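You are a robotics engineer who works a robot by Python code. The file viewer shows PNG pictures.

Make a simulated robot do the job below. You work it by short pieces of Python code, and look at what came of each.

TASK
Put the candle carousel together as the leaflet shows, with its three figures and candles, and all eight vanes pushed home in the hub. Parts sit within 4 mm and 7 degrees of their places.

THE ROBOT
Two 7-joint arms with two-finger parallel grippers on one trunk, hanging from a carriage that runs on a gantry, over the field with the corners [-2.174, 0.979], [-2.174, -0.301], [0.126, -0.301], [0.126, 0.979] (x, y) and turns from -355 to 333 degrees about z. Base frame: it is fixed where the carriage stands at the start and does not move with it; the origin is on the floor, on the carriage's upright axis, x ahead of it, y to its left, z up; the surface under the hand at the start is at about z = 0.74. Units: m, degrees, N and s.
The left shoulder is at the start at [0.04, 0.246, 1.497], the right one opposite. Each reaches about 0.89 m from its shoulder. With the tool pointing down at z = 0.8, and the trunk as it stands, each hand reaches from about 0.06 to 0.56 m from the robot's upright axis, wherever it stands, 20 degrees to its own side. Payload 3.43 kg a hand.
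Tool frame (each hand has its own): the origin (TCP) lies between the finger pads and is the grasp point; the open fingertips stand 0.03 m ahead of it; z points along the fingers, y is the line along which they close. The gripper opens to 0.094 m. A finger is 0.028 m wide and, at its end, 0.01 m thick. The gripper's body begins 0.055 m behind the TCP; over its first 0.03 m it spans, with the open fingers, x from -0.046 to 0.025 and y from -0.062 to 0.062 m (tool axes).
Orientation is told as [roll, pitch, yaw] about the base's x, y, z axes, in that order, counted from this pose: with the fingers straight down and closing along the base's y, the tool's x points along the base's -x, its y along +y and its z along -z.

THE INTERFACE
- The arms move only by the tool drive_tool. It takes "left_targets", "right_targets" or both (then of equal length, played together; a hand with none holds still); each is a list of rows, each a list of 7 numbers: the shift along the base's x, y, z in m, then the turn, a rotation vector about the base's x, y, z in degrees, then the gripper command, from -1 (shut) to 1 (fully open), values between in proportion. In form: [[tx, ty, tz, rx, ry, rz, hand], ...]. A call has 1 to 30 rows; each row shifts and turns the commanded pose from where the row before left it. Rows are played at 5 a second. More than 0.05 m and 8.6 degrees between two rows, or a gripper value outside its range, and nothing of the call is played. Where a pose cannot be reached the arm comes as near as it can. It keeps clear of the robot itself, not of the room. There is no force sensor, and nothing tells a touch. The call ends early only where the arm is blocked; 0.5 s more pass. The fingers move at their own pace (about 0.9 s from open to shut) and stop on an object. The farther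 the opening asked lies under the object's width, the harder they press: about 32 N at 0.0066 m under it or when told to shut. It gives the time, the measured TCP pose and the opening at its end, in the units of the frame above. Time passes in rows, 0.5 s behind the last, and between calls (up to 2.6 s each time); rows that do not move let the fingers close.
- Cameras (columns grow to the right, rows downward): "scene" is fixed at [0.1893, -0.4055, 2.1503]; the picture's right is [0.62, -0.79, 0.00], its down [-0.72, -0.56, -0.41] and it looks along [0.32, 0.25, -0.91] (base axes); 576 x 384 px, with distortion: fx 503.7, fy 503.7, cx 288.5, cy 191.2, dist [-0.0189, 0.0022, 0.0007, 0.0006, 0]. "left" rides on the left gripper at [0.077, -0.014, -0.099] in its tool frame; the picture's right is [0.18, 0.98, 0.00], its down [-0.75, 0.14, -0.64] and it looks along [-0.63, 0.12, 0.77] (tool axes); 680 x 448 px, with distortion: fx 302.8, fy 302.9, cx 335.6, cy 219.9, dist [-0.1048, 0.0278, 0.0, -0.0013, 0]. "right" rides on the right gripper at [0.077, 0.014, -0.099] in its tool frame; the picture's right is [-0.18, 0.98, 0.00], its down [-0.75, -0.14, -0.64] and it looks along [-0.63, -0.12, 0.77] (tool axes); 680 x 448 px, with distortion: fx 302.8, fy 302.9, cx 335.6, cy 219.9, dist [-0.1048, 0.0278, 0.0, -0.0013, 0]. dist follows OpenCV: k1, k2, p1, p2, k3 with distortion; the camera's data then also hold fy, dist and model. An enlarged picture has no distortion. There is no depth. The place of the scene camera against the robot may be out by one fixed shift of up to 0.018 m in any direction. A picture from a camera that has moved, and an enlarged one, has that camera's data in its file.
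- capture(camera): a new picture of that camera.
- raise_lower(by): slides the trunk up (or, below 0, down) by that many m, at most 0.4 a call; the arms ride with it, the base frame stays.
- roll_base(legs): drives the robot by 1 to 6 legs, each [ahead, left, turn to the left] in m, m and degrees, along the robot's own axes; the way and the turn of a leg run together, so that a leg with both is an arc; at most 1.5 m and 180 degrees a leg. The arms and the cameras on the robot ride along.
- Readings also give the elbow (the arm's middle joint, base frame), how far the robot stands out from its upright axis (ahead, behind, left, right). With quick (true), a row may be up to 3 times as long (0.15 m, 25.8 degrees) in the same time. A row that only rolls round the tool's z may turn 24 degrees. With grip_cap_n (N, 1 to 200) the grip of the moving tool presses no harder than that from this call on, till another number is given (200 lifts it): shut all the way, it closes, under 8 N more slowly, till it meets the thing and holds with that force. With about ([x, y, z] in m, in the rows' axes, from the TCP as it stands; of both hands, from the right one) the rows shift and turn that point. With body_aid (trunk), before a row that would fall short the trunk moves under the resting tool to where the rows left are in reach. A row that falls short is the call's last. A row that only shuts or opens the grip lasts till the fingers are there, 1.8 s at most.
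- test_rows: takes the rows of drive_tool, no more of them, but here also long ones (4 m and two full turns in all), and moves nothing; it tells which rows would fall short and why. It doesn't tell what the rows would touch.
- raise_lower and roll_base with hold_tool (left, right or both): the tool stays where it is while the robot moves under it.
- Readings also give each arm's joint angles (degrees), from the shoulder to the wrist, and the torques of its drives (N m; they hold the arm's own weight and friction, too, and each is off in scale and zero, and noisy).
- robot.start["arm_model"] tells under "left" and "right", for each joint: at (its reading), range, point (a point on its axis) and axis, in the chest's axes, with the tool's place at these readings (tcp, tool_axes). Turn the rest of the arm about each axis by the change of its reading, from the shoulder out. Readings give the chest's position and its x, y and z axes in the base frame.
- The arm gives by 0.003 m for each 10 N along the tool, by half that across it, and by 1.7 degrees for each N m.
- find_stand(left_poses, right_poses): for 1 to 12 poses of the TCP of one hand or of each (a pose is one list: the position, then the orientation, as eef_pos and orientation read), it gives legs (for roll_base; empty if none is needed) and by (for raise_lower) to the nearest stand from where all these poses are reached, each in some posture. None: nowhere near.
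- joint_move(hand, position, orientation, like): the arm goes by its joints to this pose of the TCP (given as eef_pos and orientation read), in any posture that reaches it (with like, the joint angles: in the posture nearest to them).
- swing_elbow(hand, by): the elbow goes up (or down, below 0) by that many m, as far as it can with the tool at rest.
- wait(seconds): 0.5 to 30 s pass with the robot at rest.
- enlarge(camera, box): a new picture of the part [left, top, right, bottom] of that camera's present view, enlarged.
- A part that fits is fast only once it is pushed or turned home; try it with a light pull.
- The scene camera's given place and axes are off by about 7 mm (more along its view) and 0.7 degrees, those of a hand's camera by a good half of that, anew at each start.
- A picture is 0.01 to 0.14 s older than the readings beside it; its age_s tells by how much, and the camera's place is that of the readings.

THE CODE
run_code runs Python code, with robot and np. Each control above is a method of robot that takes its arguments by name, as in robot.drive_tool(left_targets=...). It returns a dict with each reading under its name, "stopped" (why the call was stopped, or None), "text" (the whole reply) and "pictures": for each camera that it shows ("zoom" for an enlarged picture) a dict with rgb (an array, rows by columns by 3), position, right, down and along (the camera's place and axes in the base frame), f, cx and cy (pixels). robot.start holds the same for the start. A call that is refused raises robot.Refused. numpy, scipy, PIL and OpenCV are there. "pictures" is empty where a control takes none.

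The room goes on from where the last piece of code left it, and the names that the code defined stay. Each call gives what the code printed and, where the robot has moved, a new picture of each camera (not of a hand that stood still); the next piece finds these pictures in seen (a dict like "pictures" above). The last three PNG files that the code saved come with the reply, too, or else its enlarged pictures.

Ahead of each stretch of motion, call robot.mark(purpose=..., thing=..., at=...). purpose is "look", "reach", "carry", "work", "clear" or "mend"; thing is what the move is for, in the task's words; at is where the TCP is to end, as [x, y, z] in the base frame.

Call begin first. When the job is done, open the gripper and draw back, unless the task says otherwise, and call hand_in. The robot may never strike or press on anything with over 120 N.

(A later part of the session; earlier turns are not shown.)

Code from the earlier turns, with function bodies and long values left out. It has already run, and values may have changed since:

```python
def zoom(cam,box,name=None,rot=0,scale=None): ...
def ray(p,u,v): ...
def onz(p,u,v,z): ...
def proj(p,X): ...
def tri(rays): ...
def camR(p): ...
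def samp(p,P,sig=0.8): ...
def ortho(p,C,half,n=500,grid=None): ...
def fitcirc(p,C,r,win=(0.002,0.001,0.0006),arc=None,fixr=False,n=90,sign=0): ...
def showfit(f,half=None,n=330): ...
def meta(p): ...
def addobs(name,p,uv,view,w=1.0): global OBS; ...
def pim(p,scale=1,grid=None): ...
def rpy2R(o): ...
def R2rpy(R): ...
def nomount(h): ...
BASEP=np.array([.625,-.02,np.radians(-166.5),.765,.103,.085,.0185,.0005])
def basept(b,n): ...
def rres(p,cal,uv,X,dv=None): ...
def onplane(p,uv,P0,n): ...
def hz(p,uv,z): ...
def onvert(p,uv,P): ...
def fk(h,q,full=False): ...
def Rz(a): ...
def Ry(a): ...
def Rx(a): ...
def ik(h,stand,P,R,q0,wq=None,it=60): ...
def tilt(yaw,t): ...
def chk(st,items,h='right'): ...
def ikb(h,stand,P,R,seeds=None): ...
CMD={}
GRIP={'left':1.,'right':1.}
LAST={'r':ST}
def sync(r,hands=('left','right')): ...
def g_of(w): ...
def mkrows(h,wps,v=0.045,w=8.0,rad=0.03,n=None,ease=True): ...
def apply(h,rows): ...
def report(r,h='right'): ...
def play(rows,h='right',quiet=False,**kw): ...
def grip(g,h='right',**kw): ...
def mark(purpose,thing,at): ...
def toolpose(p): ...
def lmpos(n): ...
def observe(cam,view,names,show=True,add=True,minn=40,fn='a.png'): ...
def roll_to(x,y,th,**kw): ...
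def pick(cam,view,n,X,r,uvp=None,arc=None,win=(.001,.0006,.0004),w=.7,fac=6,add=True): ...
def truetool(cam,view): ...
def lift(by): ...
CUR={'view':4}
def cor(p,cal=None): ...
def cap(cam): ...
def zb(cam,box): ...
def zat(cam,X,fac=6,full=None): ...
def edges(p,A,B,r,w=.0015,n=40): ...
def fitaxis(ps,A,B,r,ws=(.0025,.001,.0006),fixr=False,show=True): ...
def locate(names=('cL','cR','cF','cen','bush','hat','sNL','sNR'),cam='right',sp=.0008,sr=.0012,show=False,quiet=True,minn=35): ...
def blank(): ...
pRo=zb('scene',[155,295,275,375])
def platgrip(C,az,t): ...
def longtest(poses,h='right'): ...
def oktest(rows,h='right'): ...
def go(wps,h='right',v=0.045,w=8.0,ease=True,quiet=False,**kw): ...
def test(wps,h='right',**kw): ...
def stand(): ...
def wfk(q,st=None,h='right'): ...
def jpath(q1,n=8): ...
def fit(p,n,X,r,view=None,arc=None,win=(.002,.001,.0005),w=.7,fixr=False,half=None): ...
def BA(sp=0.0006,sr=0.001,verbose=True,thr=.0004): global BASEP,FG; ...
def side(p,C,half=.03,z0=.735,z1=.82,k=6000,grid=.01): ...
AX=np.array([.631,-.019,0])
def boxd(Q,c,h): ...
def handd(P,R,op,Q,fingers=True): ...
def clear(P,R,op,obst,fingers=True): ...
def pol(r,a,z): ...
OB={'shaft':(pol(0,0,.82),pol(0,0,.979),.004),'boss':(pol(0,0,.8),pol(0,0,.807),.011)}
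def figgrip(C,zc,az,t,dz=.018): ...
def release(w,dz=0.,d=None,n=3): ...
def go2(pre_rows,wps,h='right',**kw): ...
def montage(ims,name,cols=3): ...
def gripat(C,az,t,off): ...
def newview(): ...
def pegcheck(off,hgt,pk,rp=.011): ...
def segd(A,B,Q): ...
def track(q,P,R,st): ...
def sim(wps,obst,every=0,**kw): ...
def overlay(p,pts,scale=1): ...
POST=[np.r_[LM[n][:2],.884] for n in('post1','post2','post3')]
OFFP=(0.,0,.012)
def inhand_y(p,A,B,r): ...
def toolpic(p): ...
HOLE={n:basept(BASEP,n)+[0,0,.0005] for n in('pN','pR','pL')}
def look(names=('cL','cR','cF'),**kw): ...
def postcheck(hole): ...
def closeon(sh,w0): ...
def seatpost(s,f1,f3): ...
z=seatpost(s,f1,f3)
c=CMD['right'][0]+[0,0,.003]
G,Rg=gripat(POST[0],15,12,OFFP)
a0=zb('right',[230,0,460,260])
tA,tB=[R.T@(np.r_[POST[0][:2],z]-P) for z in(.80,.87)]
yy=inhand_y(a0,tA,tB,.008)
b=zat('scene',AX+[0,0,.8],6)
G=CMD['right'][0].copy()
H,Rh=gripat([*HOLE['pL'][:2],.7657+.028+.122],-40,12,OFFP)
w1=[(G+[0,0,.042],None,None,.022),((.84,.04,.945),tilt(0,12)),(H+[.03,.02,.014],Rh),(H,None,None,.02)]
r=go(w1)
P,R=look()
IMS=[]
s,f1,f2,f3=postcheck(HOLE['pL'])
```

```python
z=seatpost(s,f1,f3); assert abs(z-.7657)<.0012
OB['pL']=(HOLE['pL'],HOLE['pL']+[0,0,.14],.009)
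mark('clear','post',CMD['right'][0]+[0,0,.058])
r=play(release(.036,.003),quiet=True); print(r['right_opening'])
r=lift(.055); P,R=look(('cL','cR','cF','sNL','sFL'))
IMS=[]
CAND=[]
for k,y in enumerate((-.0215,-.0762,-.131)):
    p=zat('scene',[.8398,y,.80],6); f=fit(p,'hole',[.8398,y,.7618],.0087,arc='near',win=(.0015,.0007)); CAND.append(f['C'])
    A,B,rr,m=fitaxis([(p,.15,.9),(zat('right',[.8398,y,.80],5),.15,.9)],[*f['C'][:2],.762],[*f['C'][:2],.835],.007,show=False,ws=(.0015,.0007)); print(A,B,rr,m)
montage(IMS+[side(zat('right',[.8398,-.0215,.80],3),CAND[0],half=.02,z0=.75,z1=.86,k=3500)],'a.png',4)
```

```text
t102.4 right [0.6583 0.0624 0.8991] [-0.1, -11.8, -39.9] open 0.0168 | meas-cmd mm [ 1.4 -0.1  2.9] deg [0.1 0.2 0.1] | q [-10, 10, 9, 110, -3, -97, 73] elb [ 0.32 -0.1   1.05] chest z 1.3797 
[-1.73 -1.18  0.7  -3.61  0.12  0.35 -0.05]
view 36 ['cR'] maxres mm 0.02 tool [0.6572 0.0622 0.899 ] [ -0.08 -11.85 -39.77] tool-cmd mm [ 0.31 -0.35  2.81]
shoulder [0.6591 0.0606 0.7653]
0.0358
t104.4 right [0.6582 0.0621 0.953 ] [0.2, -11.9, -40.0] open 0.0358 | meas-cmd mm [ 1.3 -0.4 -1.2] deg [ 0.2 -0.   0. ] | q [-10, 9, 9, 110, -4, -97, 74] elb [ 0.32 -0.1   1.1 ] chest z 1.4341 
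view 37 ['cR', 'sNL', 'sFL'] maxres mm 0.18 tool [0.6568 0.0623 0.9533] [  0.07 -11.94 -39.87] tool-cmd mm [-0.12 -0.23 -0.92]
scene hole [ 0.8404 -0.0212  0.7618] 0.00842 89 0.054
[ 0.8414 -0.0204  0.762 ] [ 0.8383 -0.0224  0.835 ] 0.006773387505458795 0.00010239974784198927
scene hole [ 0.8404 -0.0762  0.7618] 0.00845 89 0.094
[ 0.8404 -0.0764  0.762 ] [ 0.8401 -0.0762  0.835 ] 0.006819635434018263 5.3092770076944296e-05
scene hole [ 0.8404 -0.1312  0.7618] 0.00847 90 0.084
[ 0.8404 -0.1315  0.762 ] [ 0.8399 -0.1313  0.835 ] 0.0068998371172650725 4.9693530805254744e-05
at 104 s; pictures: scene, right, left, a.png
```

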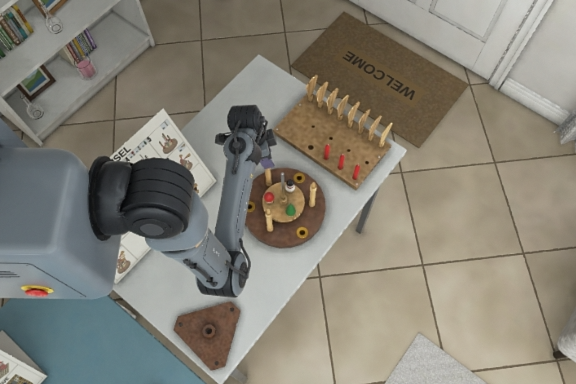

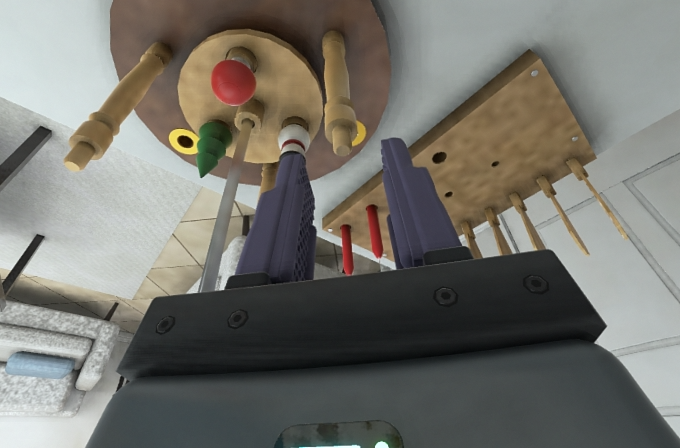

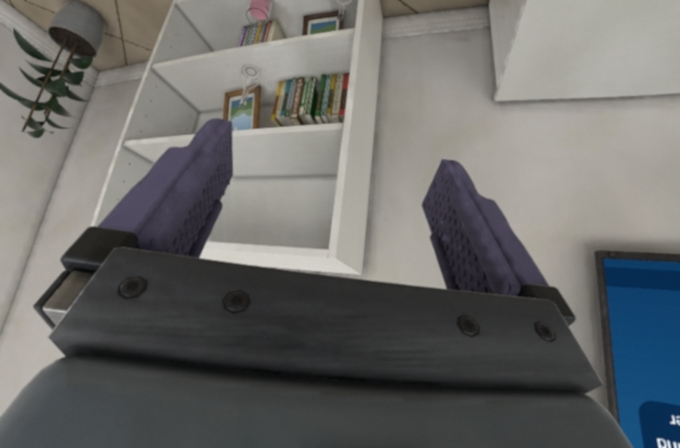

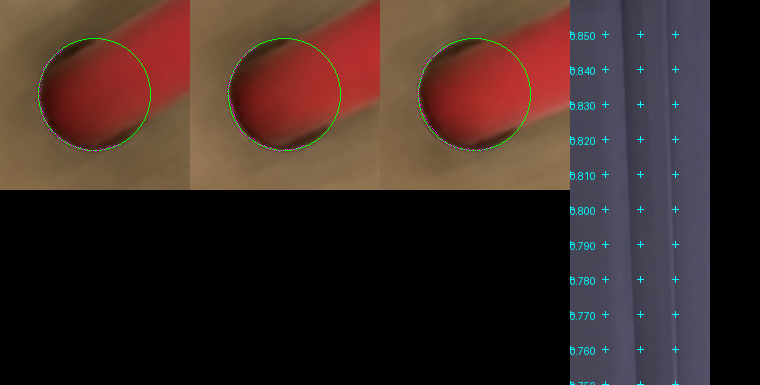

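```python
CANDG=[np.array([.8402,y,.818]) for y in(-.0213,-.0763,-.1313)]; OFFC=(0,0,.014)
CUP={n:basept(BASEP,n) for n in('cL','cR','cF')}; print(CUP)
G,Rg=gripat(CANDG[0],-20,12,OFFC)
w1=[((.76,.04,.945),tilt(-28,12),g_of(.032)),(G+[-.008,.003,.06],Rg),(G,None,None,.025)]
H,Rh=gripat([*CUP['cL'][:2],.7667+.010+.074],-35,12,OFFC)
w2=[(G+[0,0,.04],None,None,.022),((.78,.08,.895),None),((.66,.135,.895),tilt(-28,12)),(H+[.0,.035,.02],Rh),(H,None,None,.02)]
o2={k:v for k,v in OB.items() if k!='cand0'}
sim(w1,o2); sim(w1+w2+[(H-[0,0,.03],None)],o2); blank()
```

```text
{'cL': array([0.5643, 0.0581, 0.7667]), 'cR': array([ 0.5974, -0.1156,  0.7667]), 'cF': array([ 0.7312, -0.0001,  0.7667])}
9 rows; end q [14, 19, 21, 56, -13, -65, 46] elbow [ 0.47 -0.07  1.13] {'shaft:body': (37, 0), 'shaft:fore': (34, 8), 'cand1:fing': (10, 8), 'cand2:body': (58, 8), 'snow:cam': (56, 8), 'pL:tip': (9, 0)}
every row is in reach
21 rows; end q [-22, 14, -6, 103, 7, -77, 77] elbow [ 0.28 -0.16  1.12] {'shaft:body': (37, 0), 'shaft:fore': (38, 7), 'mush:tip': (26, 20), 'cand1:fing': (10, 7), 'pN:body': (27, 20), 'pL:tip': (9, 0)}
every row is in reach
at 104 s; pictures: scene, z.png
```

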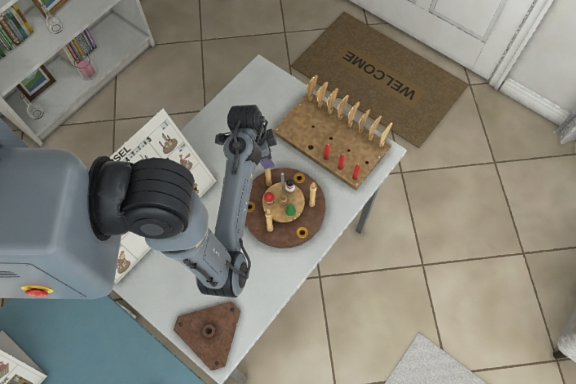

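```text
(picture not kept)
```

```python
w1=[((.76,.04,.945),tilt(-28,12),g_of(.028)),(G+[-.008,.003,.06],Rg),(G+[0,0,.03],None,None,.03),(G,None,None,.02)]
mark('reach','candle',G)
r=go(w1); P,R=look(('sNR','sFR','sFL'))
def candy(k):
    P,R=CUR['tool']; a0=zb('right',[230,40,460,300]); tA,tB=[R.T@(np.r_[CANDG[k][:2],z]-P) for z in(.772,.83)]; yy=inhand_y(a0,tA,tB,.007); print(tA,tB,yy); return a0,yy
a0,yy=candy(0)
montage([overlay(a0,[Rg.T@(np.r_[CANDG[0][:2],z]-G) for z in(.762,.818,.853)])],'a.png',4)
```

```text
t106.6 right [ 0.8379 -0.019   0.8331] [0.1, -12.1, -20.1] open 0.0277 | meas-cmd mm [0.4 1.3 1.4] deg [ 0.1 -0.1 -0.1] | q [14, 19, 21, 55, -13, -65, 46] elb [ 0.46 -0.07  1.14] chest z 1.4355 
view 38 ['sNR', 'sFR', 'sFL'] maxres mm 0.11 tool [ 0.8375 -0.0205  0.8319] [  0.04 -12.1  -19.98] tool-cmd mm [ 0.03 -0.16  0.25]
[0.0098 0.0001 0.0592] [-0.0024  0.0001  0.0025] [-0.0001  0.0001  0.0069]
at 107 s; pictures: scene, right, a.png
```

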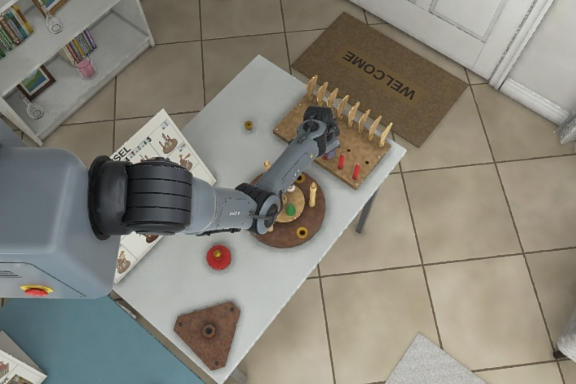

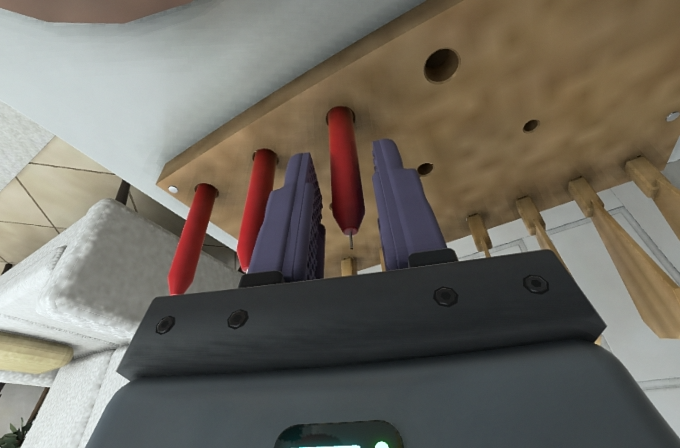

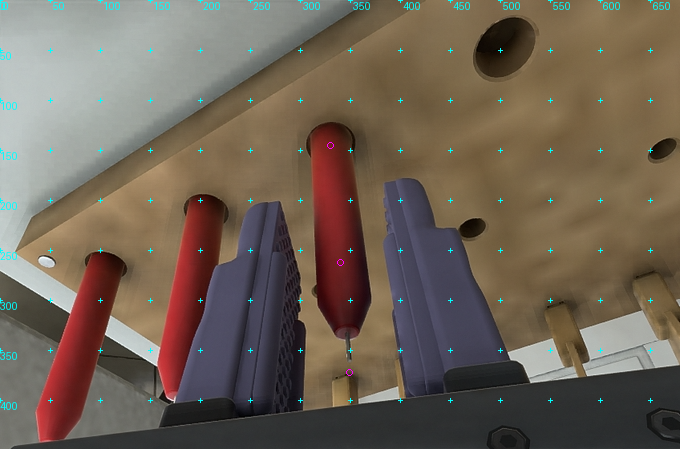

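```python
r=grip(-1,grip_cap_n=20); del OB['cand0']
mark('carry','candle',H-[0,0,.028])
r=go(w2); P,R=look()
s=P+R@np.array(OFFC)-[0,0,.074]; print(s)
a=zat('right',s,4); b=zat('scene',s,6)
montage([pim(a,1,50),side(a,s,half=.02,z0=s[2]-.035,z1=s[2]+.03,k=6000),pim(b,1,50)],'a.png')
```

```text
t107.9 right [ 0.8378 -0.019   0.8329] [0.1, -12.1, -20.1] open 0.0131 | meas-cmd mm [0.3 1.3 1.2] deg [ 0.1 -0.1 -0.1] | q [14, 19, 21, 55, -13, -65, 46] elb [ 0.46 -0.07  1.14] chest z 1.4355 
t111.2 right [0.5619 0.0599 0.8635] [-0.1, -11.9, -34.8] open 0.0131 | meas-cmd mm [-0.   0.2 -0.9] deg [-0.   0.1  0.2] | q [-23, 14, -5, 108, 10, -82, 73] elb [ 0.27 -0.17  1.12] chest z 1.4355 
view 39 ['cL', 'cR'] maxres mm 0.03 tool [0.5617 0.0598 0.8642] [ -0.08 -11.89 -34.76] tool-cmd mm [-0.19  0.06 -0.16]
[0.5641 0.0581 0.7765]
at 111 s; pictures: scene, right, a.png
```

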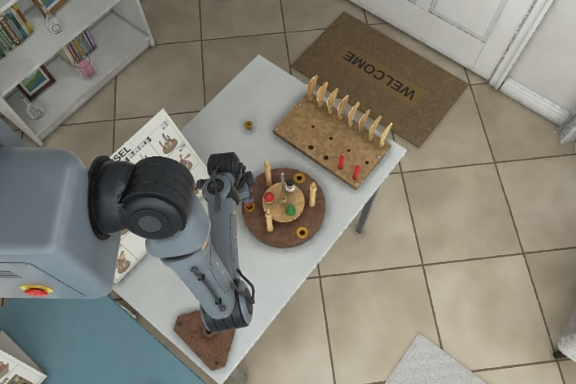

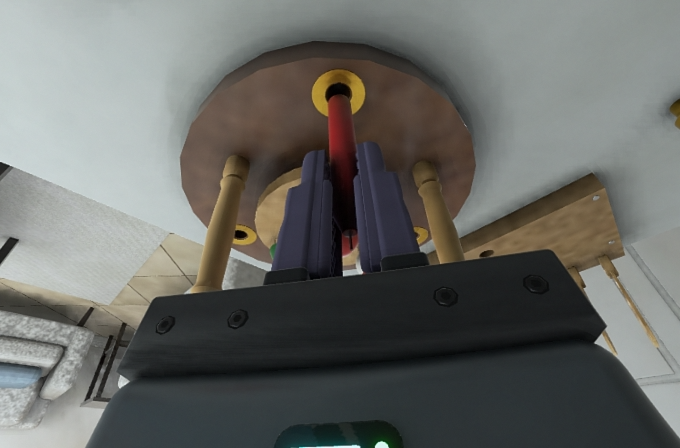

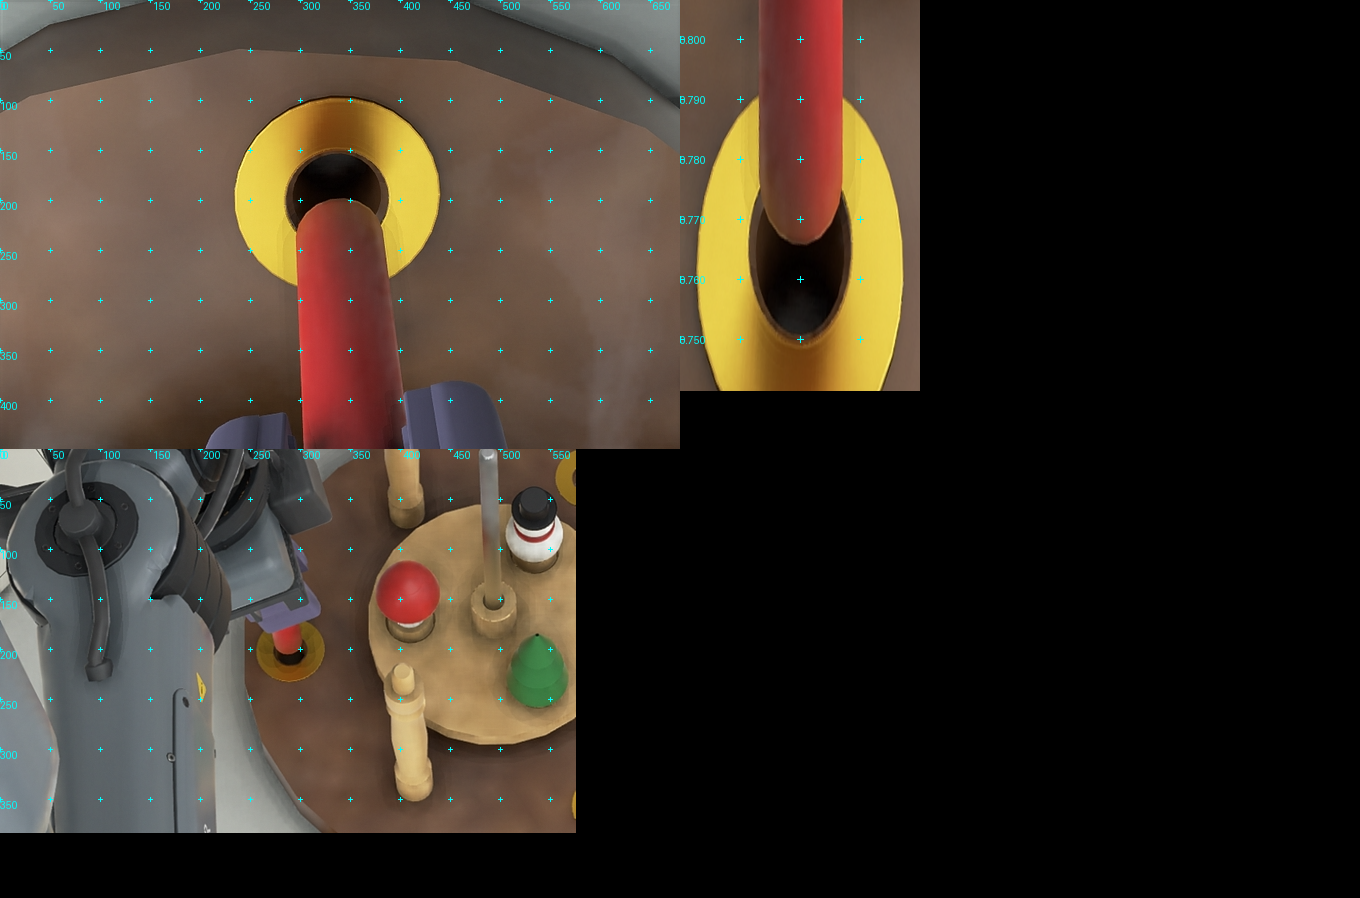

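```python
IMS=[]
def candcheck(cup,both=True):
    P,R=CUR['tool']; s=P+R@np.array(OFFC)-[0,0,.0715]; a=zat('right',s,4)
    f1=fit(a,'foot',s,.0069,arc='near',fixr=True,win=(.002,.0008)); f2=fit(a,'cup',cup,.017,arc='near',fixr=True)
    if both:
        f3=fit(zat('scene',s,6),'foot',s,.0069,arc='near',fixr=True,win=(.002,.0008)); print('tri',tri([ray(cor(f['p']),*f['uv']) for f in(f1,f3)]))
    print('by hand',s,'cup',cup); return s,f1,f2
s,f1,f2=candcheck(CUP['cL']); montage(IMS,'a.png')
d=f2['C']-f1['C']; assert np.linalg.norm(d[:2])<.0015
c=CMD['right'][0]+[d[0],d[1],0]; t0_=np.array(r['right_joint torques'])
r=go([(c-[0,0,.008],None,None,.01),(c-[0,0,s[2]-.001-.748],None,None,.007)]); print(np.array(r['right_joint torques'])-t0_)
P,R=look(); print('foot',P+R@np.array(OFFC)-[0,0,.0725])
```

```text
right foot [0.5638 0.0583 0.779 ] 0.0069 83 0.029
right cup [0.5644 0.058  0.7667] 0.017 90 0.021
scene foot [0.5638 0.0578 0.779 ] 0.0069 90 0.068
tri (array([0.564 , 0.0581, 0.7784]), [np.float64(5.8362581289260285e-05), np.float64(5.836258128963586e-05)])
by hand [0.5641 0.0581 0.779 ] cup [0.5643 0.0581 0.7667]
t112.6 right [0.5624 0.0587 0.8367] [-0.2, -11.8, -34.8] open 0.0131 | meas-cmd mm [-0.1 -0.7  2.3] deg [-0.   0.3  0.2] | q [-22, 14, -5, 103, 6, -78, 78] elb [ 0.28 -0.16  1.12] chest z 1.4353 
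[-0.48 -0.52  0.41 -2.46  0.04  0.45 -0.01]
view 40 ['cL', 'cR', 'cF'] maxres mm 0.28 tool [0.5624 0.0594 0.8357] [ -0.13 -11.84 -34.83] tool-cmd mm [-0.13 -0.03  1.3 ]
foot [0.5647 0.0577 0.7495]
at 113 s; pictures: scene, right, a.png
```

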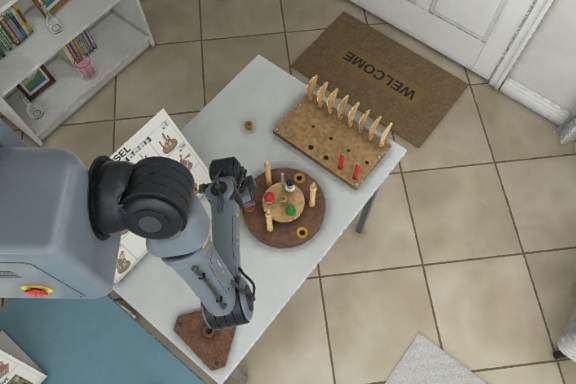

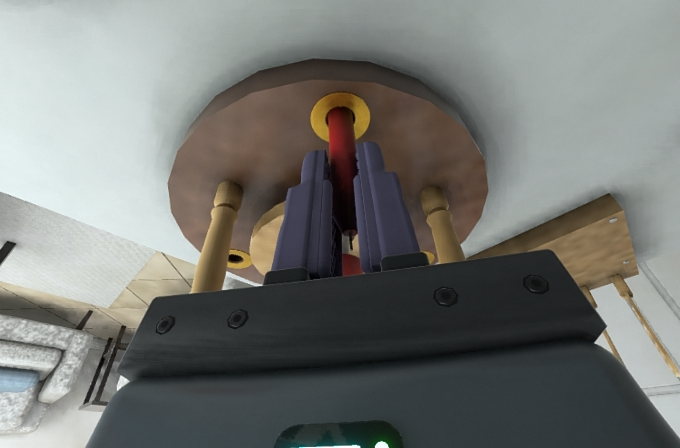

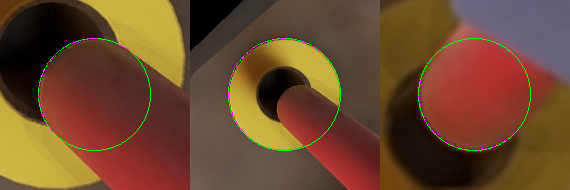

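```python
t0_=np.array(r['right_joint torques'])
mark('work','candle',CMD['right'][0]-[0,0,.0025])
r=go([(CMD['right'][0]-[0,0,.0028],None,None,.003)],ease=False); print(np.array(r['right_joint torques'])-t0_)
P,R=look(); print('foot',P+R@np.array(OFFC)-[0,0,.0725])
OB['cL']=(CUP['cL'],CUP['cL']+[0,0,.08],.007)
c=CMD['right'][0]+[0,0,.004]; hd=Rz(-35)[:,0]
G,Rg=gripat(CANDG[1],75,12,OFFC)
w1=[(c-hd*.01+[0,0,.06],None,None,.03),((.66,.14,.92),tilt(-20,12)),((.80,.06,.93),tilt(25,12)),(G+[0,-.005,.075],Rg),(G+[0,0,.03],None,None,.03),(G,None,None,.02)]
H,Rh=gripat([*CUP['cF'][:2],.7667+.010+.0725],135,12,OFFC)
w2=[(G+[0,0,.045],None,None,.022),(H+[.04,-.025,.03],tilt(128,12)),(H,Rh,None,.02)]
o2={k:v for k,v in OB.items() if k!='cand1'}; GRIP['right']=g_of(.028)
sim(w1,o2); sim(w1+w2+[(H-[0,0,.03],None)],o2); GRIP['right']=-1; blank()
```

```text
t113.2 right [0.5627 0.0588 0.8365] [0.0, -11.8, -35.0] open 0.0131 | meas-cmd mm [ 0.2 -0.6  4.9] deg [0.1 0.2 0. ] | q [-22, 14, -6, 103, 6, -77, 78] elb [ 0.28 -0.16  1.12] chest z 1.4354 
[-0.97 -0.04 -0.98 -1.34 -0.07  0.29  0.13]
view 41 ['cL', 'cR'] maxres mm 0.02 tool [0.5625 0.0599 0.836 ] [  0.09 -11.85 -34.84] tool-cmd mm [-0.04  0.47  4.48]
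foot [0.5648 0.0583 0.7498]
22 rows; end q [22, 31, 35, 31, -44, -58, -42] elbow [ 0.53 -0.11  1.18] {'shaft:cam': (52, 10), 'mush:tip': (27, 0), 'cand2:fing': (24, 21), 'vanes:body': (53, 21), 'pN:body': (28, 0), 'pL:fing': (26, 5), 'cL:tip': (7, 1)}
every row is in reach
34 rows; end q [14, 24, 27, 50, -73, -66, -62] elbow [ 0.48 -0.1   1.15] {'shaft:body': (46, 33), 'shaft:fore': (37, 33), 'boss:fing': (58, 33), 'mush:tip': (27, 0), 'cand2:fing': (26, 20), 'snow:fing': (13, 33), 'vanes:body': (57, 20), 'pN:body': (28, 0), 'pR:body': (19, 33), 'pL:fing': (26, 4), 'cL:tip': (7, 1)}
every row is in reach
at 113 s; pictures: scene, z.png
```

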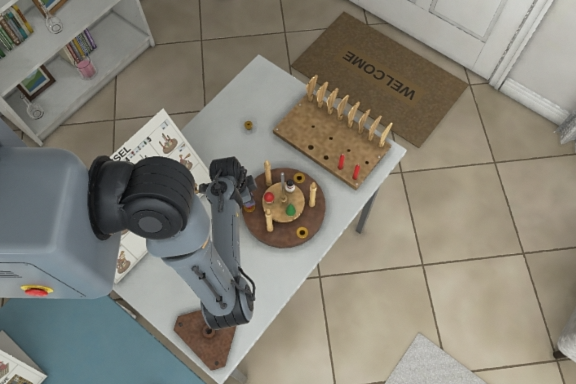

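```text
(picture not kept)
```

```python
mark('clear','candle',w1[0][0])
r=play(release(.028,.004),quiet=True); print(r['right_opening'])
mark('reach','candle',G)
r=go(w1); P,R=look(('sNR','sFR','sFL','sNL'))
a0,yy=candy(1); b=zat('scene',AX+[0,0,.8],5)
montage([overlay(a0,[Rg.T@(np.r_[CANDG[1][:2],z]-G) for z in(.762,.818,.849)]),pim(b)],'a.png',4)
```

```text
0.0282
t118.8 right [ 0.8391 -0.0783  0.8308] [0.3, -12.1, 74.9] open 0.0282 | meas-cmd mm [-0.3  0.8 -0.9] deg [ 0.2  0.3 -0. ] | q [23, 32, 34, 29, -44, -57, -42] elb [ 0.53 -0.11  1.19] chest z 1.4346 
view 42 ['sFR', 'sNL'] maxres mm 0.02 tool [ 0.8381 -0.0791  0.8317] [  0.26 -12.08  74.89] tool-cmd mm [-1.37 -0.04  0.04]
[ 0.0093 -0.0016  0.0591] [-0.0029 -0.0013  0.0024] [-0.0008 -0.0006  0.0069]
at 119 s; pictures: scene, right, a.png
```

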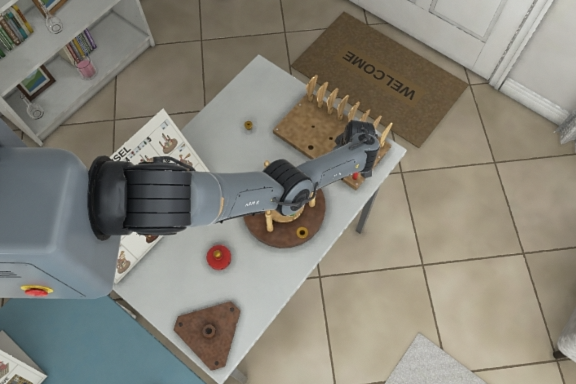

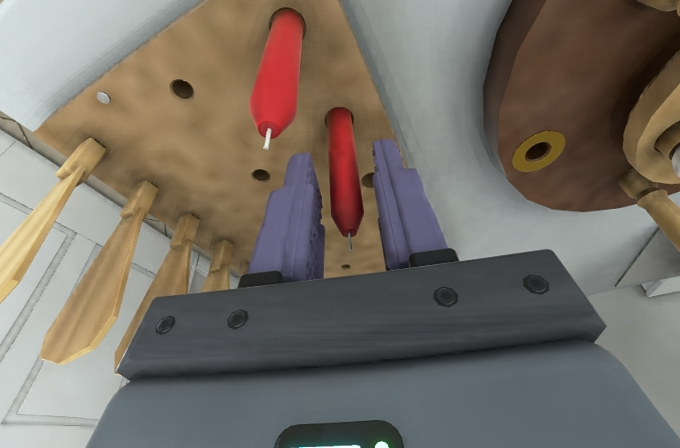

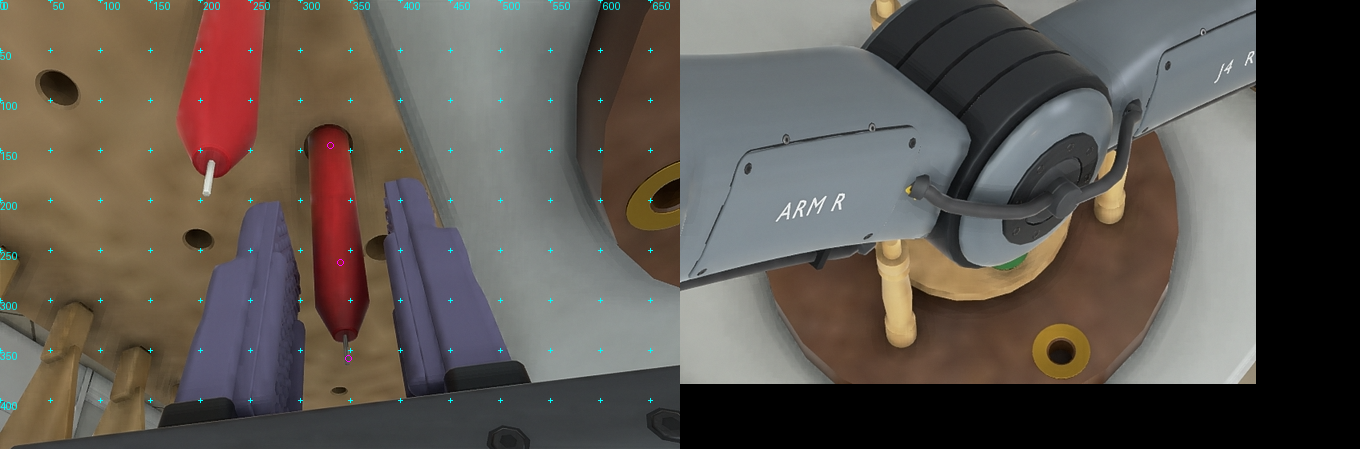

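```python
r=closeon(Rg[:,1]*-.0006,.022); G=CMD['right'][0].copy(); del OB['cand1']
H,Rh=gripat([*CUP['cF'][:2],.7667+.010+.0725],140,12,OFFC)
w2=[(G+[0,0,.045],None,None,.022),(H+[.04,-.025,.03],tilt(130,12)),(H,Rh,None,.02)]
mark('carry','candle',H-[0,0,.028])
r=go(w2); P,R=look(); IMS=[]
s,f1,f2=candcheck(CUP['cF'],both=False); montage(IMS,'a.png')
```

```text
t120.7 right [ 0.8407 -0.0793  0.8308] [0.3, -12.0, 74.9] open 0.0131 | meas-cmd mm [ 0.7 -0.  -0.9] deg [ 0.1  0.3 -0. ] | q [24, 32, 34, 28, -44, -57, -42] elb [ 0.53 -0.11  1.19] chest z 1.4346 
t124.1 right [ 0.733  -0.0019  0.8614] [0.3, -12.1, 139.9] open 0.0131 | meas-cmd mm [-0.5  0.1 -1.5] deg [-0.2  0.3 -0. ] | q [17, 17, 43, 54, -79, -84, -70] elb [ 0.47 -0.06  1.14] chest z 1.4356 
view 43 ['cR', 'cF'] maxres mm 0.03 tool [ 0.7328 -0.002   0.8616] [  0.28 -12.14 139.94] tool-cmd mm [-0.66 -0.07 -1.27]
right foot [ 0.7303 -0.0005  0.7764] 0.0069 90 0.022
right cup [ 0.7312 -0.0001  0.7667] 0.017 90 0.027
by hand [ 0.7305 -0.0002  0.7764] cup [ 0.7312 -0.0001  0.7667]
at 124 s; pictures: scene, right, a.png
```

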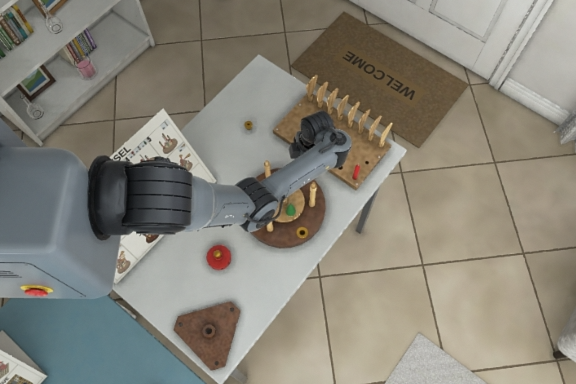

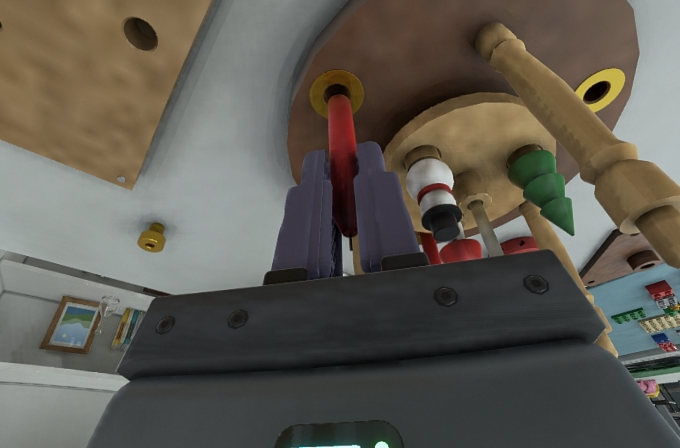

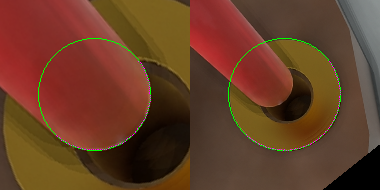

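```python
def seatcand(s,f1,f2):
    d=f2['C']-f1['C']; assert np.linalg.norm(d[:2])<.002
    c=CMD['right'][0]+[d[0],d[1],0]; t0_=np.array(LAST['r']['right_joint torques'])
    r=go([(c-[0,0,.007],None,None,.01),(c-[0,0,s[2]-.001-.7497+.0032],None,None,.007)]); print(np.array(r['right_joint torques'])-t0_)
    P,R=look(); z=P+R@np.array(OFFC)-[0,0,.0725]; print('foot',z); return z[2]
z=seatcand(s,f1,f2); assert abs(z-.7497)<.0013
OB['cF']=(CUP['cF'],CUP['cF']+[0,0,.08],.007)
c=CMD['right'][0]+[0,0,.003]; hd=Rz(140)[:,0]
G,Rg=gripat(CANDG[2],85,12,OFFC)
w1=[(c-hd*.03+[0,0,.055],None,None,.03),((.81,-.09,.90),tilt(105,12)),(G+[0,-.005,.055],Rg),(G+[0,0,.03],None,None,.03),(G,None,None,.02)]
H,Rh=gripat([*CUP['cR'][:2],.7667+.010+.0725],70,12,OFFC)
w2=[(G+[0,0,.045],None,None,.022),((.76,-.165,.885),None),((.64,-.16,.885),Rh),(H+[0,-.012,.014],None,None,.03),(H,Rh,None,.02)]
o2={k:v for k,v in OB.items() if k!='cand2'}; GRIP['right']=g_of(.028)
sim(w1,o2); sim(w1+w2+[(H-[0,0,.03],None)],o2); GRIP['right']=-1; blank()
```

```text
t125.4 right [ 0.7346 -0.0008  0.8349] [0.4, -12.2, 139.8] open 0.0131 | meas-cmd mm [0.3 0.7 0.9] deg [-0.2  0.4 -0.1] | q [15, 18, 38, 52, -67, -78, -79] elb [ 0.47 -0.07  1.14] chest z 1.4355 
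[-1.19 -0.21  0.07 -0.36  0.55 -0.11 -0.07]
view 44 ['cR', 'cF'] maxres mm 0.06 tool [ 0.7344 -0.0021  0.835 ] [  0.34 -12.33 139.93] tool-cmd mm [ 0.12 -0.62  1.07]
foot [ 0.7321 -0.0003  0.7489]
13 rows; end q [25, 34, 46, 23, -33, -63, -72] elbow [ 0.54 -0.12  1.2 ] {'shaft:body': (56, 0), 'shaft:fore': (39, 0), 'snow:fing': (20, 0), 'vanes:body': (52, 12), 'pR:body': (21, 0), 'cF:tip': (6, 0)}
every row is in reach
23 rows; end q [-4, -6, 72, 89, -70, -76, -36] elbow [ 0.29 -0.04  1.1 ] {'shaft:body': (56, 0), 'shaft:fore': (39, 0), 'tree:tip': (32, 22), 'snow:fing': (20, 0), 'vanes:body': (56, 11), 'pN:body': (39, 22), 'pR:body': (21, 0), 'cF:tip': (6, 0)}
every row is in reach
at 125 s; pictures: scene, right, z.png
```

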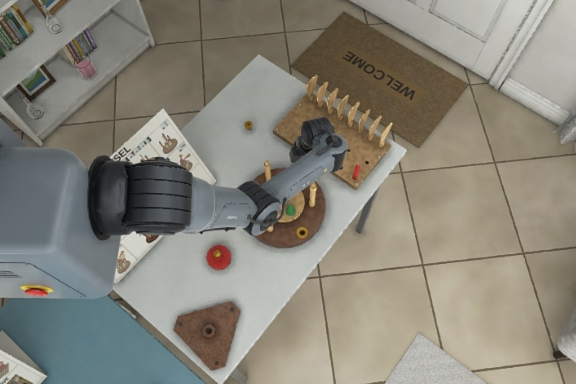

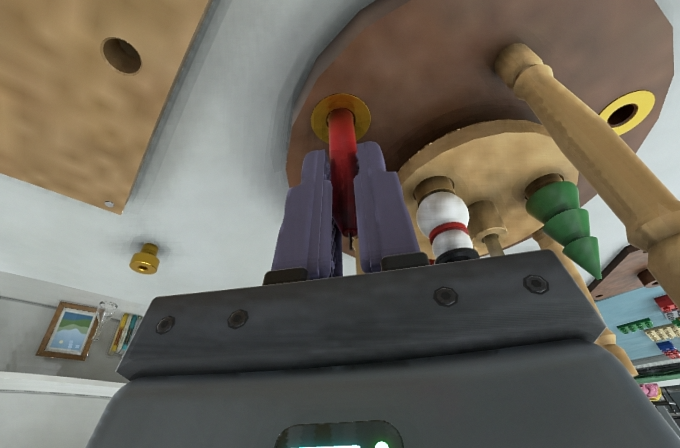

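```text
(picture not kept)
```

```python
mark('clear','candle',w1[0][0])
r=play(release(.028,.003),quiet=True); print(r['right_opening'])
mark('reach','candle',G)
r=go(w1); P,R=look(('sNR','sFR','sFL','sNL','cF'))
a0,yy=candy(2)
montage([overlay(a0,[Rg.T@(np.r_[CANDG[2][:2],z]-G) for z in(.762,.818,.849)])],'a.png',4)
IMS=[]; RF=[]
for X in [(.186,-.0135),(.3045,-.0975),(.172,-.158)]: RF.append(fit(pRo,'rh',[*X,.7495],.0057)['C'])
fb=fit(pRo,'boss',[.2213,-.087,.7635],.017,arc='far'); RC=np.mean(RF,0); print(RC,[(np.degrees(np.arctan2(*(k-RC)[1::-1])).round(2),np.linalg.norm(k-RC).round(4)) for k in RF])
```

```text
0.0282
t129.1 right [ 0.8397 -0.1344  0.8316] [0.3, -12.1, 84.8] open 0.0282 | meas-cmd mm [-0.2 -0.2 -0.1] deg [ 0.1  0.3 -0.1] | q [25, 32, 49, 25, -28, -65, -77] elb [ 0.54 -0.11  1.19] chest z 1.4355 
view 45 ['sNR', 'sFR', 'sFL', 'cF'] maxres mm 0.19 tool [ 0.8394 -0.1341  0.831 ] [  0.34 -12.14  84.91] tool-cmd mm [-0.54  0.05 -0.71]
[ 0.0096 -0.0009  0.0583] [-0.0026 -0.0005  0.0016] [-0.0008 -0.0007  0.0069]
scene rh [ 0.1851 -0.0138  0.7495] 0.0058 79 0.131
scene rh [ 0.3035 -0.098   0.7495] 0.00591 71 0.116
scene rh [ 0.1713 -0.1584  0.7495] 0.00606 68 0.113
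scene boss [ 0.2201 -0.0891  0.7635] 0.01678 78 0.125
[ 0.22   -0.0901  0.7495] [(np.float64(114.54), np.float64(0.0839)), (np.float64(-5.42), np.float64(0.0839)), (np.float64(-125.46), np.float64(0.0839))]
at 129 s; pictures: scene, right, a.png
```

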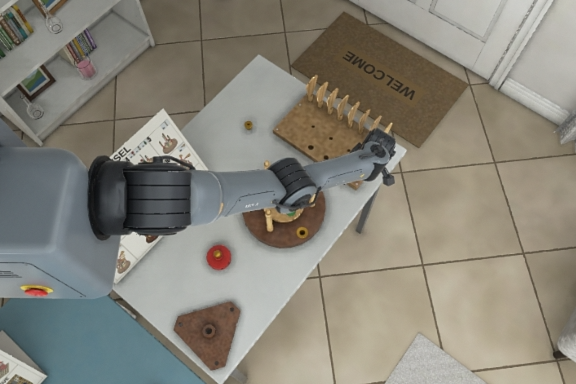

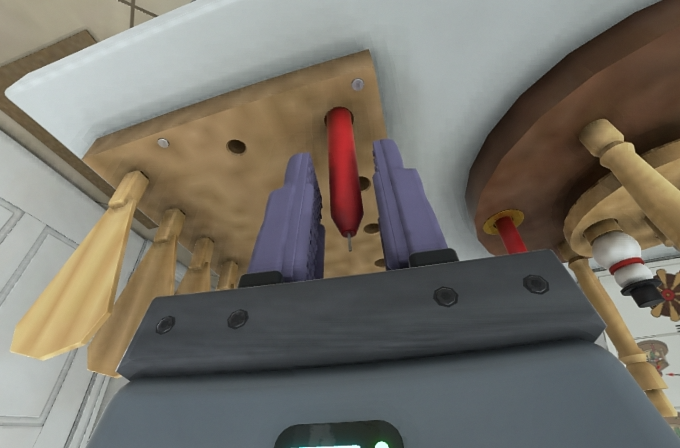

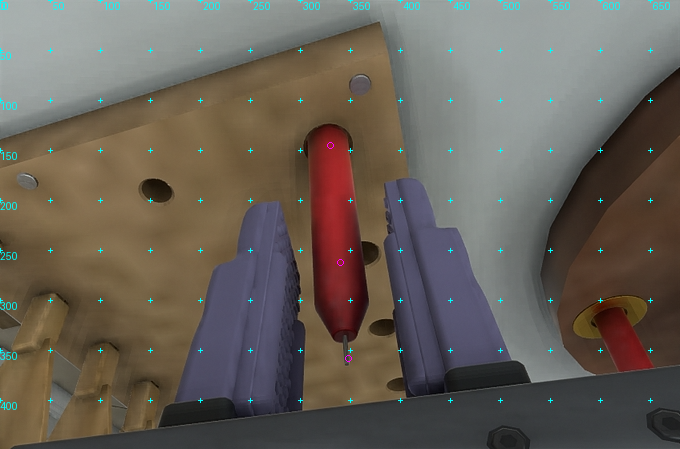

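```python
r=closeon(Rg[:,1]*-.0007,.022); G=CMD['right'][0].copy(); del OB['cand2']
ROOF=np.array([.220,-.090,.7495]); GR=ROOF+[0,0,.032]; RR=tilt(114.55,0)
w2=[(G+[0,0,.045],None,None,.022),((.76,-.165,.885),None),((.64,-.16,.885),Rh),(H+[0,-.012,.014],None,None,.03),(H,Rh,None,.02)]
w3=[(H-[0,0,.03],None),(H+[-.01,-.03,.03],None),((.42,-.15,.87),tilt(90,5)),(GR+[0,0,.05],RR),(GR,None)]
for w in (w2,w2+w3):
    rows=mkrows('right',w); print(len(rows),oktest(mkrows('right',w,n=min(30,len(rows))))[1][:200])
blank()
```

```text
t130.8 right [ 0.8409 -0.1339  0.8305] [0.3, -12.1, 84.8] open 0.013 | meas-cmd mm [ 0.3  0.4 -1.2] deg [ 0.1  0.3 -0.1] | q [25, 32, 48, 24, -28, -65, -77] elb [ 0.54 -0.12  1.2 ] chest z 1.4355 
11 every row is in reach
23 right hand would fall short: row 20, 21 (row 20: the arm would meet the robot's body; short by 0.025 m and 3.0 degrees; another posture of the arm reaches the last pose; with body_aid the robot looks
at 131 s; pictures: scene, right, z.png
```

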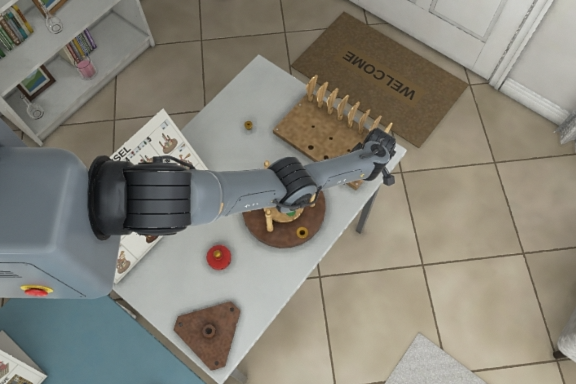

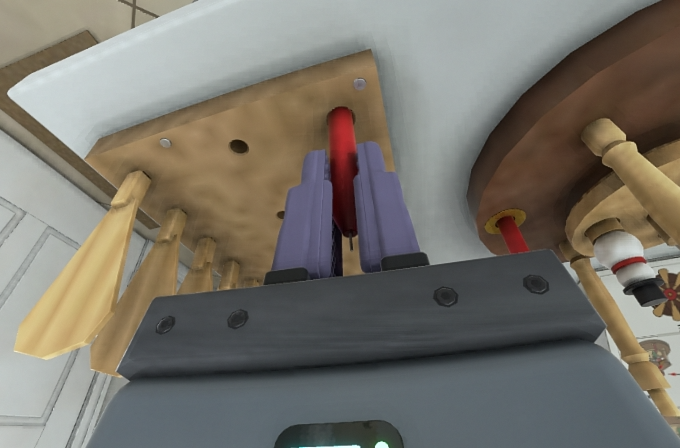

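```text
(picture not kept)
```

```python
mark('carry','candle',H-[0,0,.028])
r=robot.swing_elbow(hand='right',by=0.022); LAST['r']=r; report(r)
rows=mkrows('right',w2+w3); print(len(rows),oktest(mkrows('right',w2+w3,n=min(30,len(rows))))[1][:200])
sim(w2,OB)
r=go(w2); P,R=look(); IMS=[]
s,f1,f2=candcheck(CUP['cR'],both=False); montage(IMS,'a.png')
```

```text
t131.6 right [ 0.8408 -0.1338  0.8303] [0.3, -12.1, 84.8] open 0.013 | meas-cmd mm [ 0.2  0.5 -1.4] deg [ 0.1  0.3 -0.1] | q [28, 37, 40, 16, -35, -58, -69] elb [ 0.55 -0.13  1.22] chest z 1.4355 
23 right hand would fall short: row 20, 21 (row 20: the arm would meet the robot's body; short by 0.025 m and 3.0 degrees; another posture of the arm reaches the last pose; with body_aid the robot looks 
11 rows; end q [8, -10, 87, 93, -82, -88, -38] elbow [0.33 0.01 1.1 ] {'tree:tip': (30, 10), 'vanes:body': (56, 0), 'pN:body': (42, 10), 'pR:body': (43, 10)}
every row is in reach
t134.4 right [ 0.5977 -0.1186  0.8605] [0.3, -12.1, 69.8] open 0.0129 | meas-cmd mm [ 1.3 -0.3 -2.4] deg [ 0.2  0.2 -0.1] | q [9, -12, 88, 95, -67, -89, -52] elb [0.32 0.03 1.1 ] chest z 1.4359 
view 46 ['cL', 'cR', 'cF'] maxres mm 0.14 tool [ 0.5962 -0.1186  0.8616] [  0.33 -12.16  69.92] tool-cmd mm [-0.28 -0.32 -1.3 ]
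right foot [ 0.5968 -0.1155  0.7764] 0.0069 90 0.03
right cup [ 0.5975 -0.1154  0.7667] 0.017 90 0.036
by hand [ 0.5971 -0.1158  0.7764] cup [ 0.5974 -0.1156  0.7667]
at 134 s; pictures: scene, right, a.png
```

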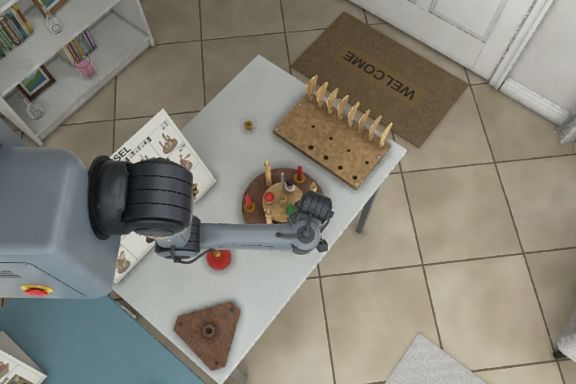

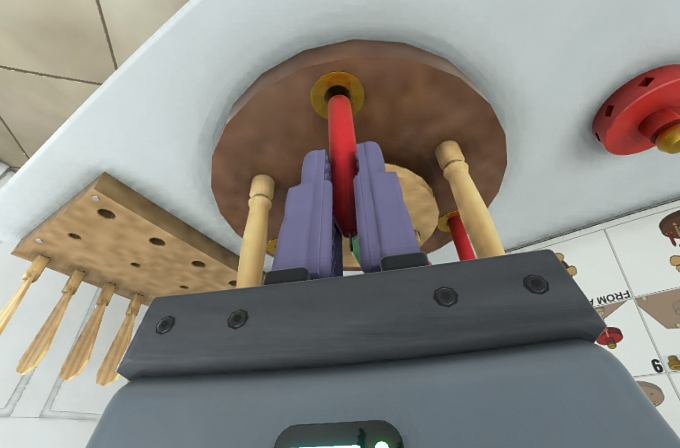

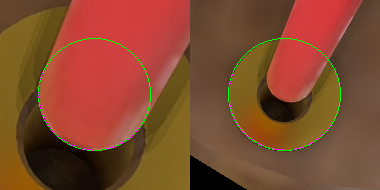

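```python
z=seatcand(s,f1,f2)
OB['cR']=(CUP['cR'],CUP['cR']+[0,0,.08],.007)
c=CMD['right'][0]+[0,0,.003]; hd=Rz(70)[:,0]; GRIP['right']=g_of(.028)
up=(c-hd*.02+[0,0,.055],None,None,.03)
for az in (114.55,54.55,-5.45):
  for via in ([((.42,-.15,.87),tilt((70+az)/2,5))],[((.50,-.10,.87),tilt(45,5)),((.36,-.02,.84),tilt(az/2+20,0))],[((.50,-.12,.87),tilt(30,12)),((.40,-.04,.84),tilt(20,10)),((.28,-.04,.83),tilt(az/2+10,5))]):
    print(az,end=' '); test([up]+via+[(GR+[0,0,.05],tilt(az,0)),(GR,None)])
GRIP['right']=-1; blank()
```

```text
t135.8 right [ 0.5982 -0.1181  0.8339] [0.5, -12.2, 69.9] open 0.0129 | meas-cmd mm [ 1.1  0.1 -0.1] deg [0.4 0.4 0. ] | q [2, -10, 79, 91, -61, -81, -50] elb [ 0.3  -0.01  1.1 ] chest z 1.4361 
[-2.25  0.56  0.76 -1.85  0.22 -0.08 -0.14]
view 47 ['cR'] maxres mm 0.03 tool [ 0.5969 -0.1179  0.834 ] [  0.39 -12.18  69.91] tool-cmd mm [-0.25  0.3   0.05]
foot [ 0.5978 -0.1151  0.7479]
114.55 14 rows right hand would fall short: row 11, 12 (row 11: the arm would meet the robot's body; short by 0.03 m and 3.0 degrees; another posture of the arm reac
114.55 17 rows every row is in reach
114.55 25 rows every row is in reach
54.55 14 rows right hand would fall short: row 11, 12 (row 11: the arm would meet the robot's body; short by 0.037 m and 2.0 degrees; another posture of the arm rea
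54.55 15 rows every row is in reach
54.55 18 rows every row is in reach
-5.45 15 rows right hand would fall short: row 12, 13 (row 12: the arm would meet the robot's body; short by 0.042 m and 8.0 degrees; another posture of the arm rea
-5.45 15 rows every row is in reach
-5.45 17 rows every row is in reach
at 136 s; pictures: scene, right, z.png
```

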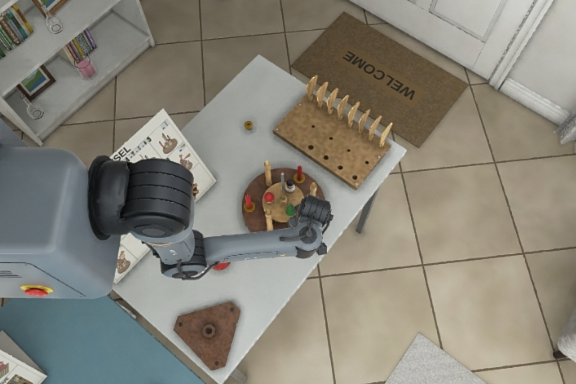

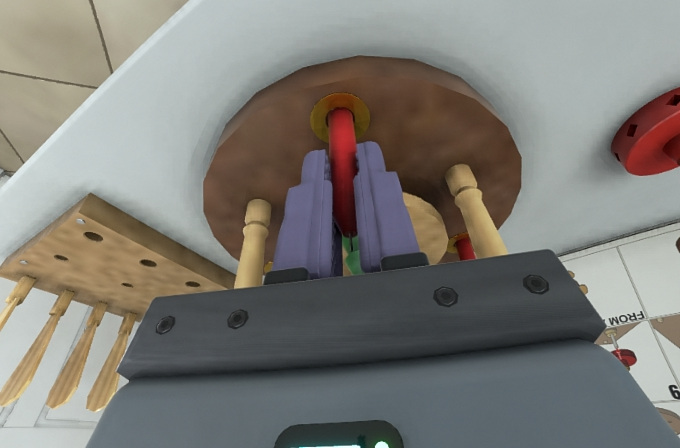

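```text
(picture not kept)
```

```python
GRIP['right']=g_of(.028)
OB['hub']=(np.array([.39,.025,.745]),np.array([.39,.025,.78]),.012)
for az in (114.55,54.55):
    w1=[up,((.50,-.12,.875),tilt(50,5),g_of(.04)),((.36,-.03,.845),tilt(az/2+20,0),g_of(.052)),(GR+[0,0,.05],tilt(az,0))]
    sim(w1,OB)
    w2=[(GR,None),(GR+[0,0,.05],None),((.42,-.07,1.0),tilt(az-25,0)),((.52,-.04,1.035),tilt(az-43.75,0)),((.631,-.019,1.03),None),((.631,-.019,.938),None)]
    sim(w1+w2,OB)
GRIP['right']=-1; blank()
```

```text
15 rows; end q [-66, 20, -18, 116, 14, -43, -62] elbow [ 0.15 -0.3   1.28] {'tree:tip': (35, 0), 'pN:body': (42, 0), 'pR:body': (44, 0), 'cR:tip': (6, 0), 'hub:tip': (52, 9)}
right hand would fall short: row 4, 5, 6, 7, 8, 9, 10, 11 (row 4: the arm would meet the robot's body; short by 0.03 m and 7.0 degrees; another posture of the a
30 rows; end q [-5, 63, -17, 105, -76, -32, 71] elbow [ 0.5  -0.27  1.27] {'shaft:body': (10, 29), 'tree:tip': (35, 0), 'snow:tip': (50, 29), 'pN:fing': (35, 29), 'pR:fing': (35, 29), 'cR:tip': (6, 1), 'hub:tip': (53, 9)}
right hand would fall short: row 4, 5, 6, 7, 8, 9, 10, 15, 20, 21, 22, 23, 24, 25 (row 4: the arm would meet the robot's body; short by 0.031 m and 7.0 degrees;
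14 rows; end q [-66, -18, 10, 117, -5, -42, -34] elbow [ 0.02 -0.13  1.28] {'tree:tip': (35, 0), 'pN:body': (42, 0), 'pR:body': (44, 0), 'cR:tip': (6, 1), 'hub:tip': (47, 8)}
right hand would fall short: row 4, 5, 6, 7, 8, 9, 10 (row 4: the arm would meet the robot's body; short by 0.027 m and 6.0 degrees; another posture of the arm 
29 rows; end q [-5, 63, -17, 105, -76, -32, 131] elbow [ 0.5  -0.27  1.27] {'shaft:body': (10, 28), 'tree:tip': (35, 0), 'pN:body': (42, 0), 'pR:fing': (35, 28), 'pL:fing': (34, 28), 'cR:tip': (6, 1), 'hub:tip': (48, 8)}
right hand would fall short: row 4, 5, 6, 7, 8, 9, 10, 14, 21, 22 (row 4: the arm would meet the robot's body; short by 0.026 m and 6.0 degrees; another posture
at 136 s; pictures: scene, z.png
```

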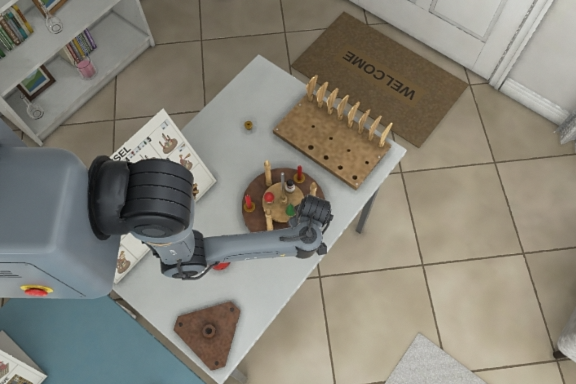

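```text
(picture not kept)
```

```python
mark('clear','candle',CMD['right'][0]+[0,0,.153])
r=play(release(.028,.003),quiet=True); print(r['right_opening'])
r=lift(.15); P,R=look()
for az in (114.55,54.55):
  for via in ([((.42,-.12,.87),tilt((70+az)/2,5),g_of(.052))],[((.50,-.10,.88),tilt(60,5)),((.36,-.05,.84),tilt(az/2+30,0),g_of(.052))]):
    w1=via+[(GR+[0,0,.05],tilt(az,0))]
    w2=[(GR,None),(GR+[0,0,.05],None),((.42,-.07,1.0),tilt(az-25,0)),((.52,-.04,1.035),tilt(az-43.75,0)),((.631,-.019,1.03),None),((.631,-.019,.938),None)]
    print(az); test(w1); test(w1+w2)
b=zat('scene',AX+[0,0,.86],5); pim(b,1.5).save('a.png')
```

```text
0.028
t139.0 right [ 0.5986 -0.1164  0.9854] [0.0, -11.9, 70.0] open 0.028 | meas-cmd mm [ 1.5  1.8 -1.6] deg [-0.1  0.  -0. ] | q [1, -10, 78, 92, -61, -81, -50] elb [ 0.3  -0.01  1.25] chest z 1.5849 
view 48 ['cL', 'cR', 'cF'] maxres mm 0.13 tool [ 0.597  -0.1174  0.9861] [ -0.05 -11.94  70.08] tool-cmd mm [-0.11  0.74 -0.84]
114.55
11 rows every row is in reach
26 rows every row is in reach
114.55
12 rows every row is in reach
27 rows every row is in reach
54.55
11 rows every row is in reach
26 rows every row is in reach
54.55
12 rows every row is in reach
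27 rows every row is in reach
at 139 s; pictures: scene, right, left, a.png
```

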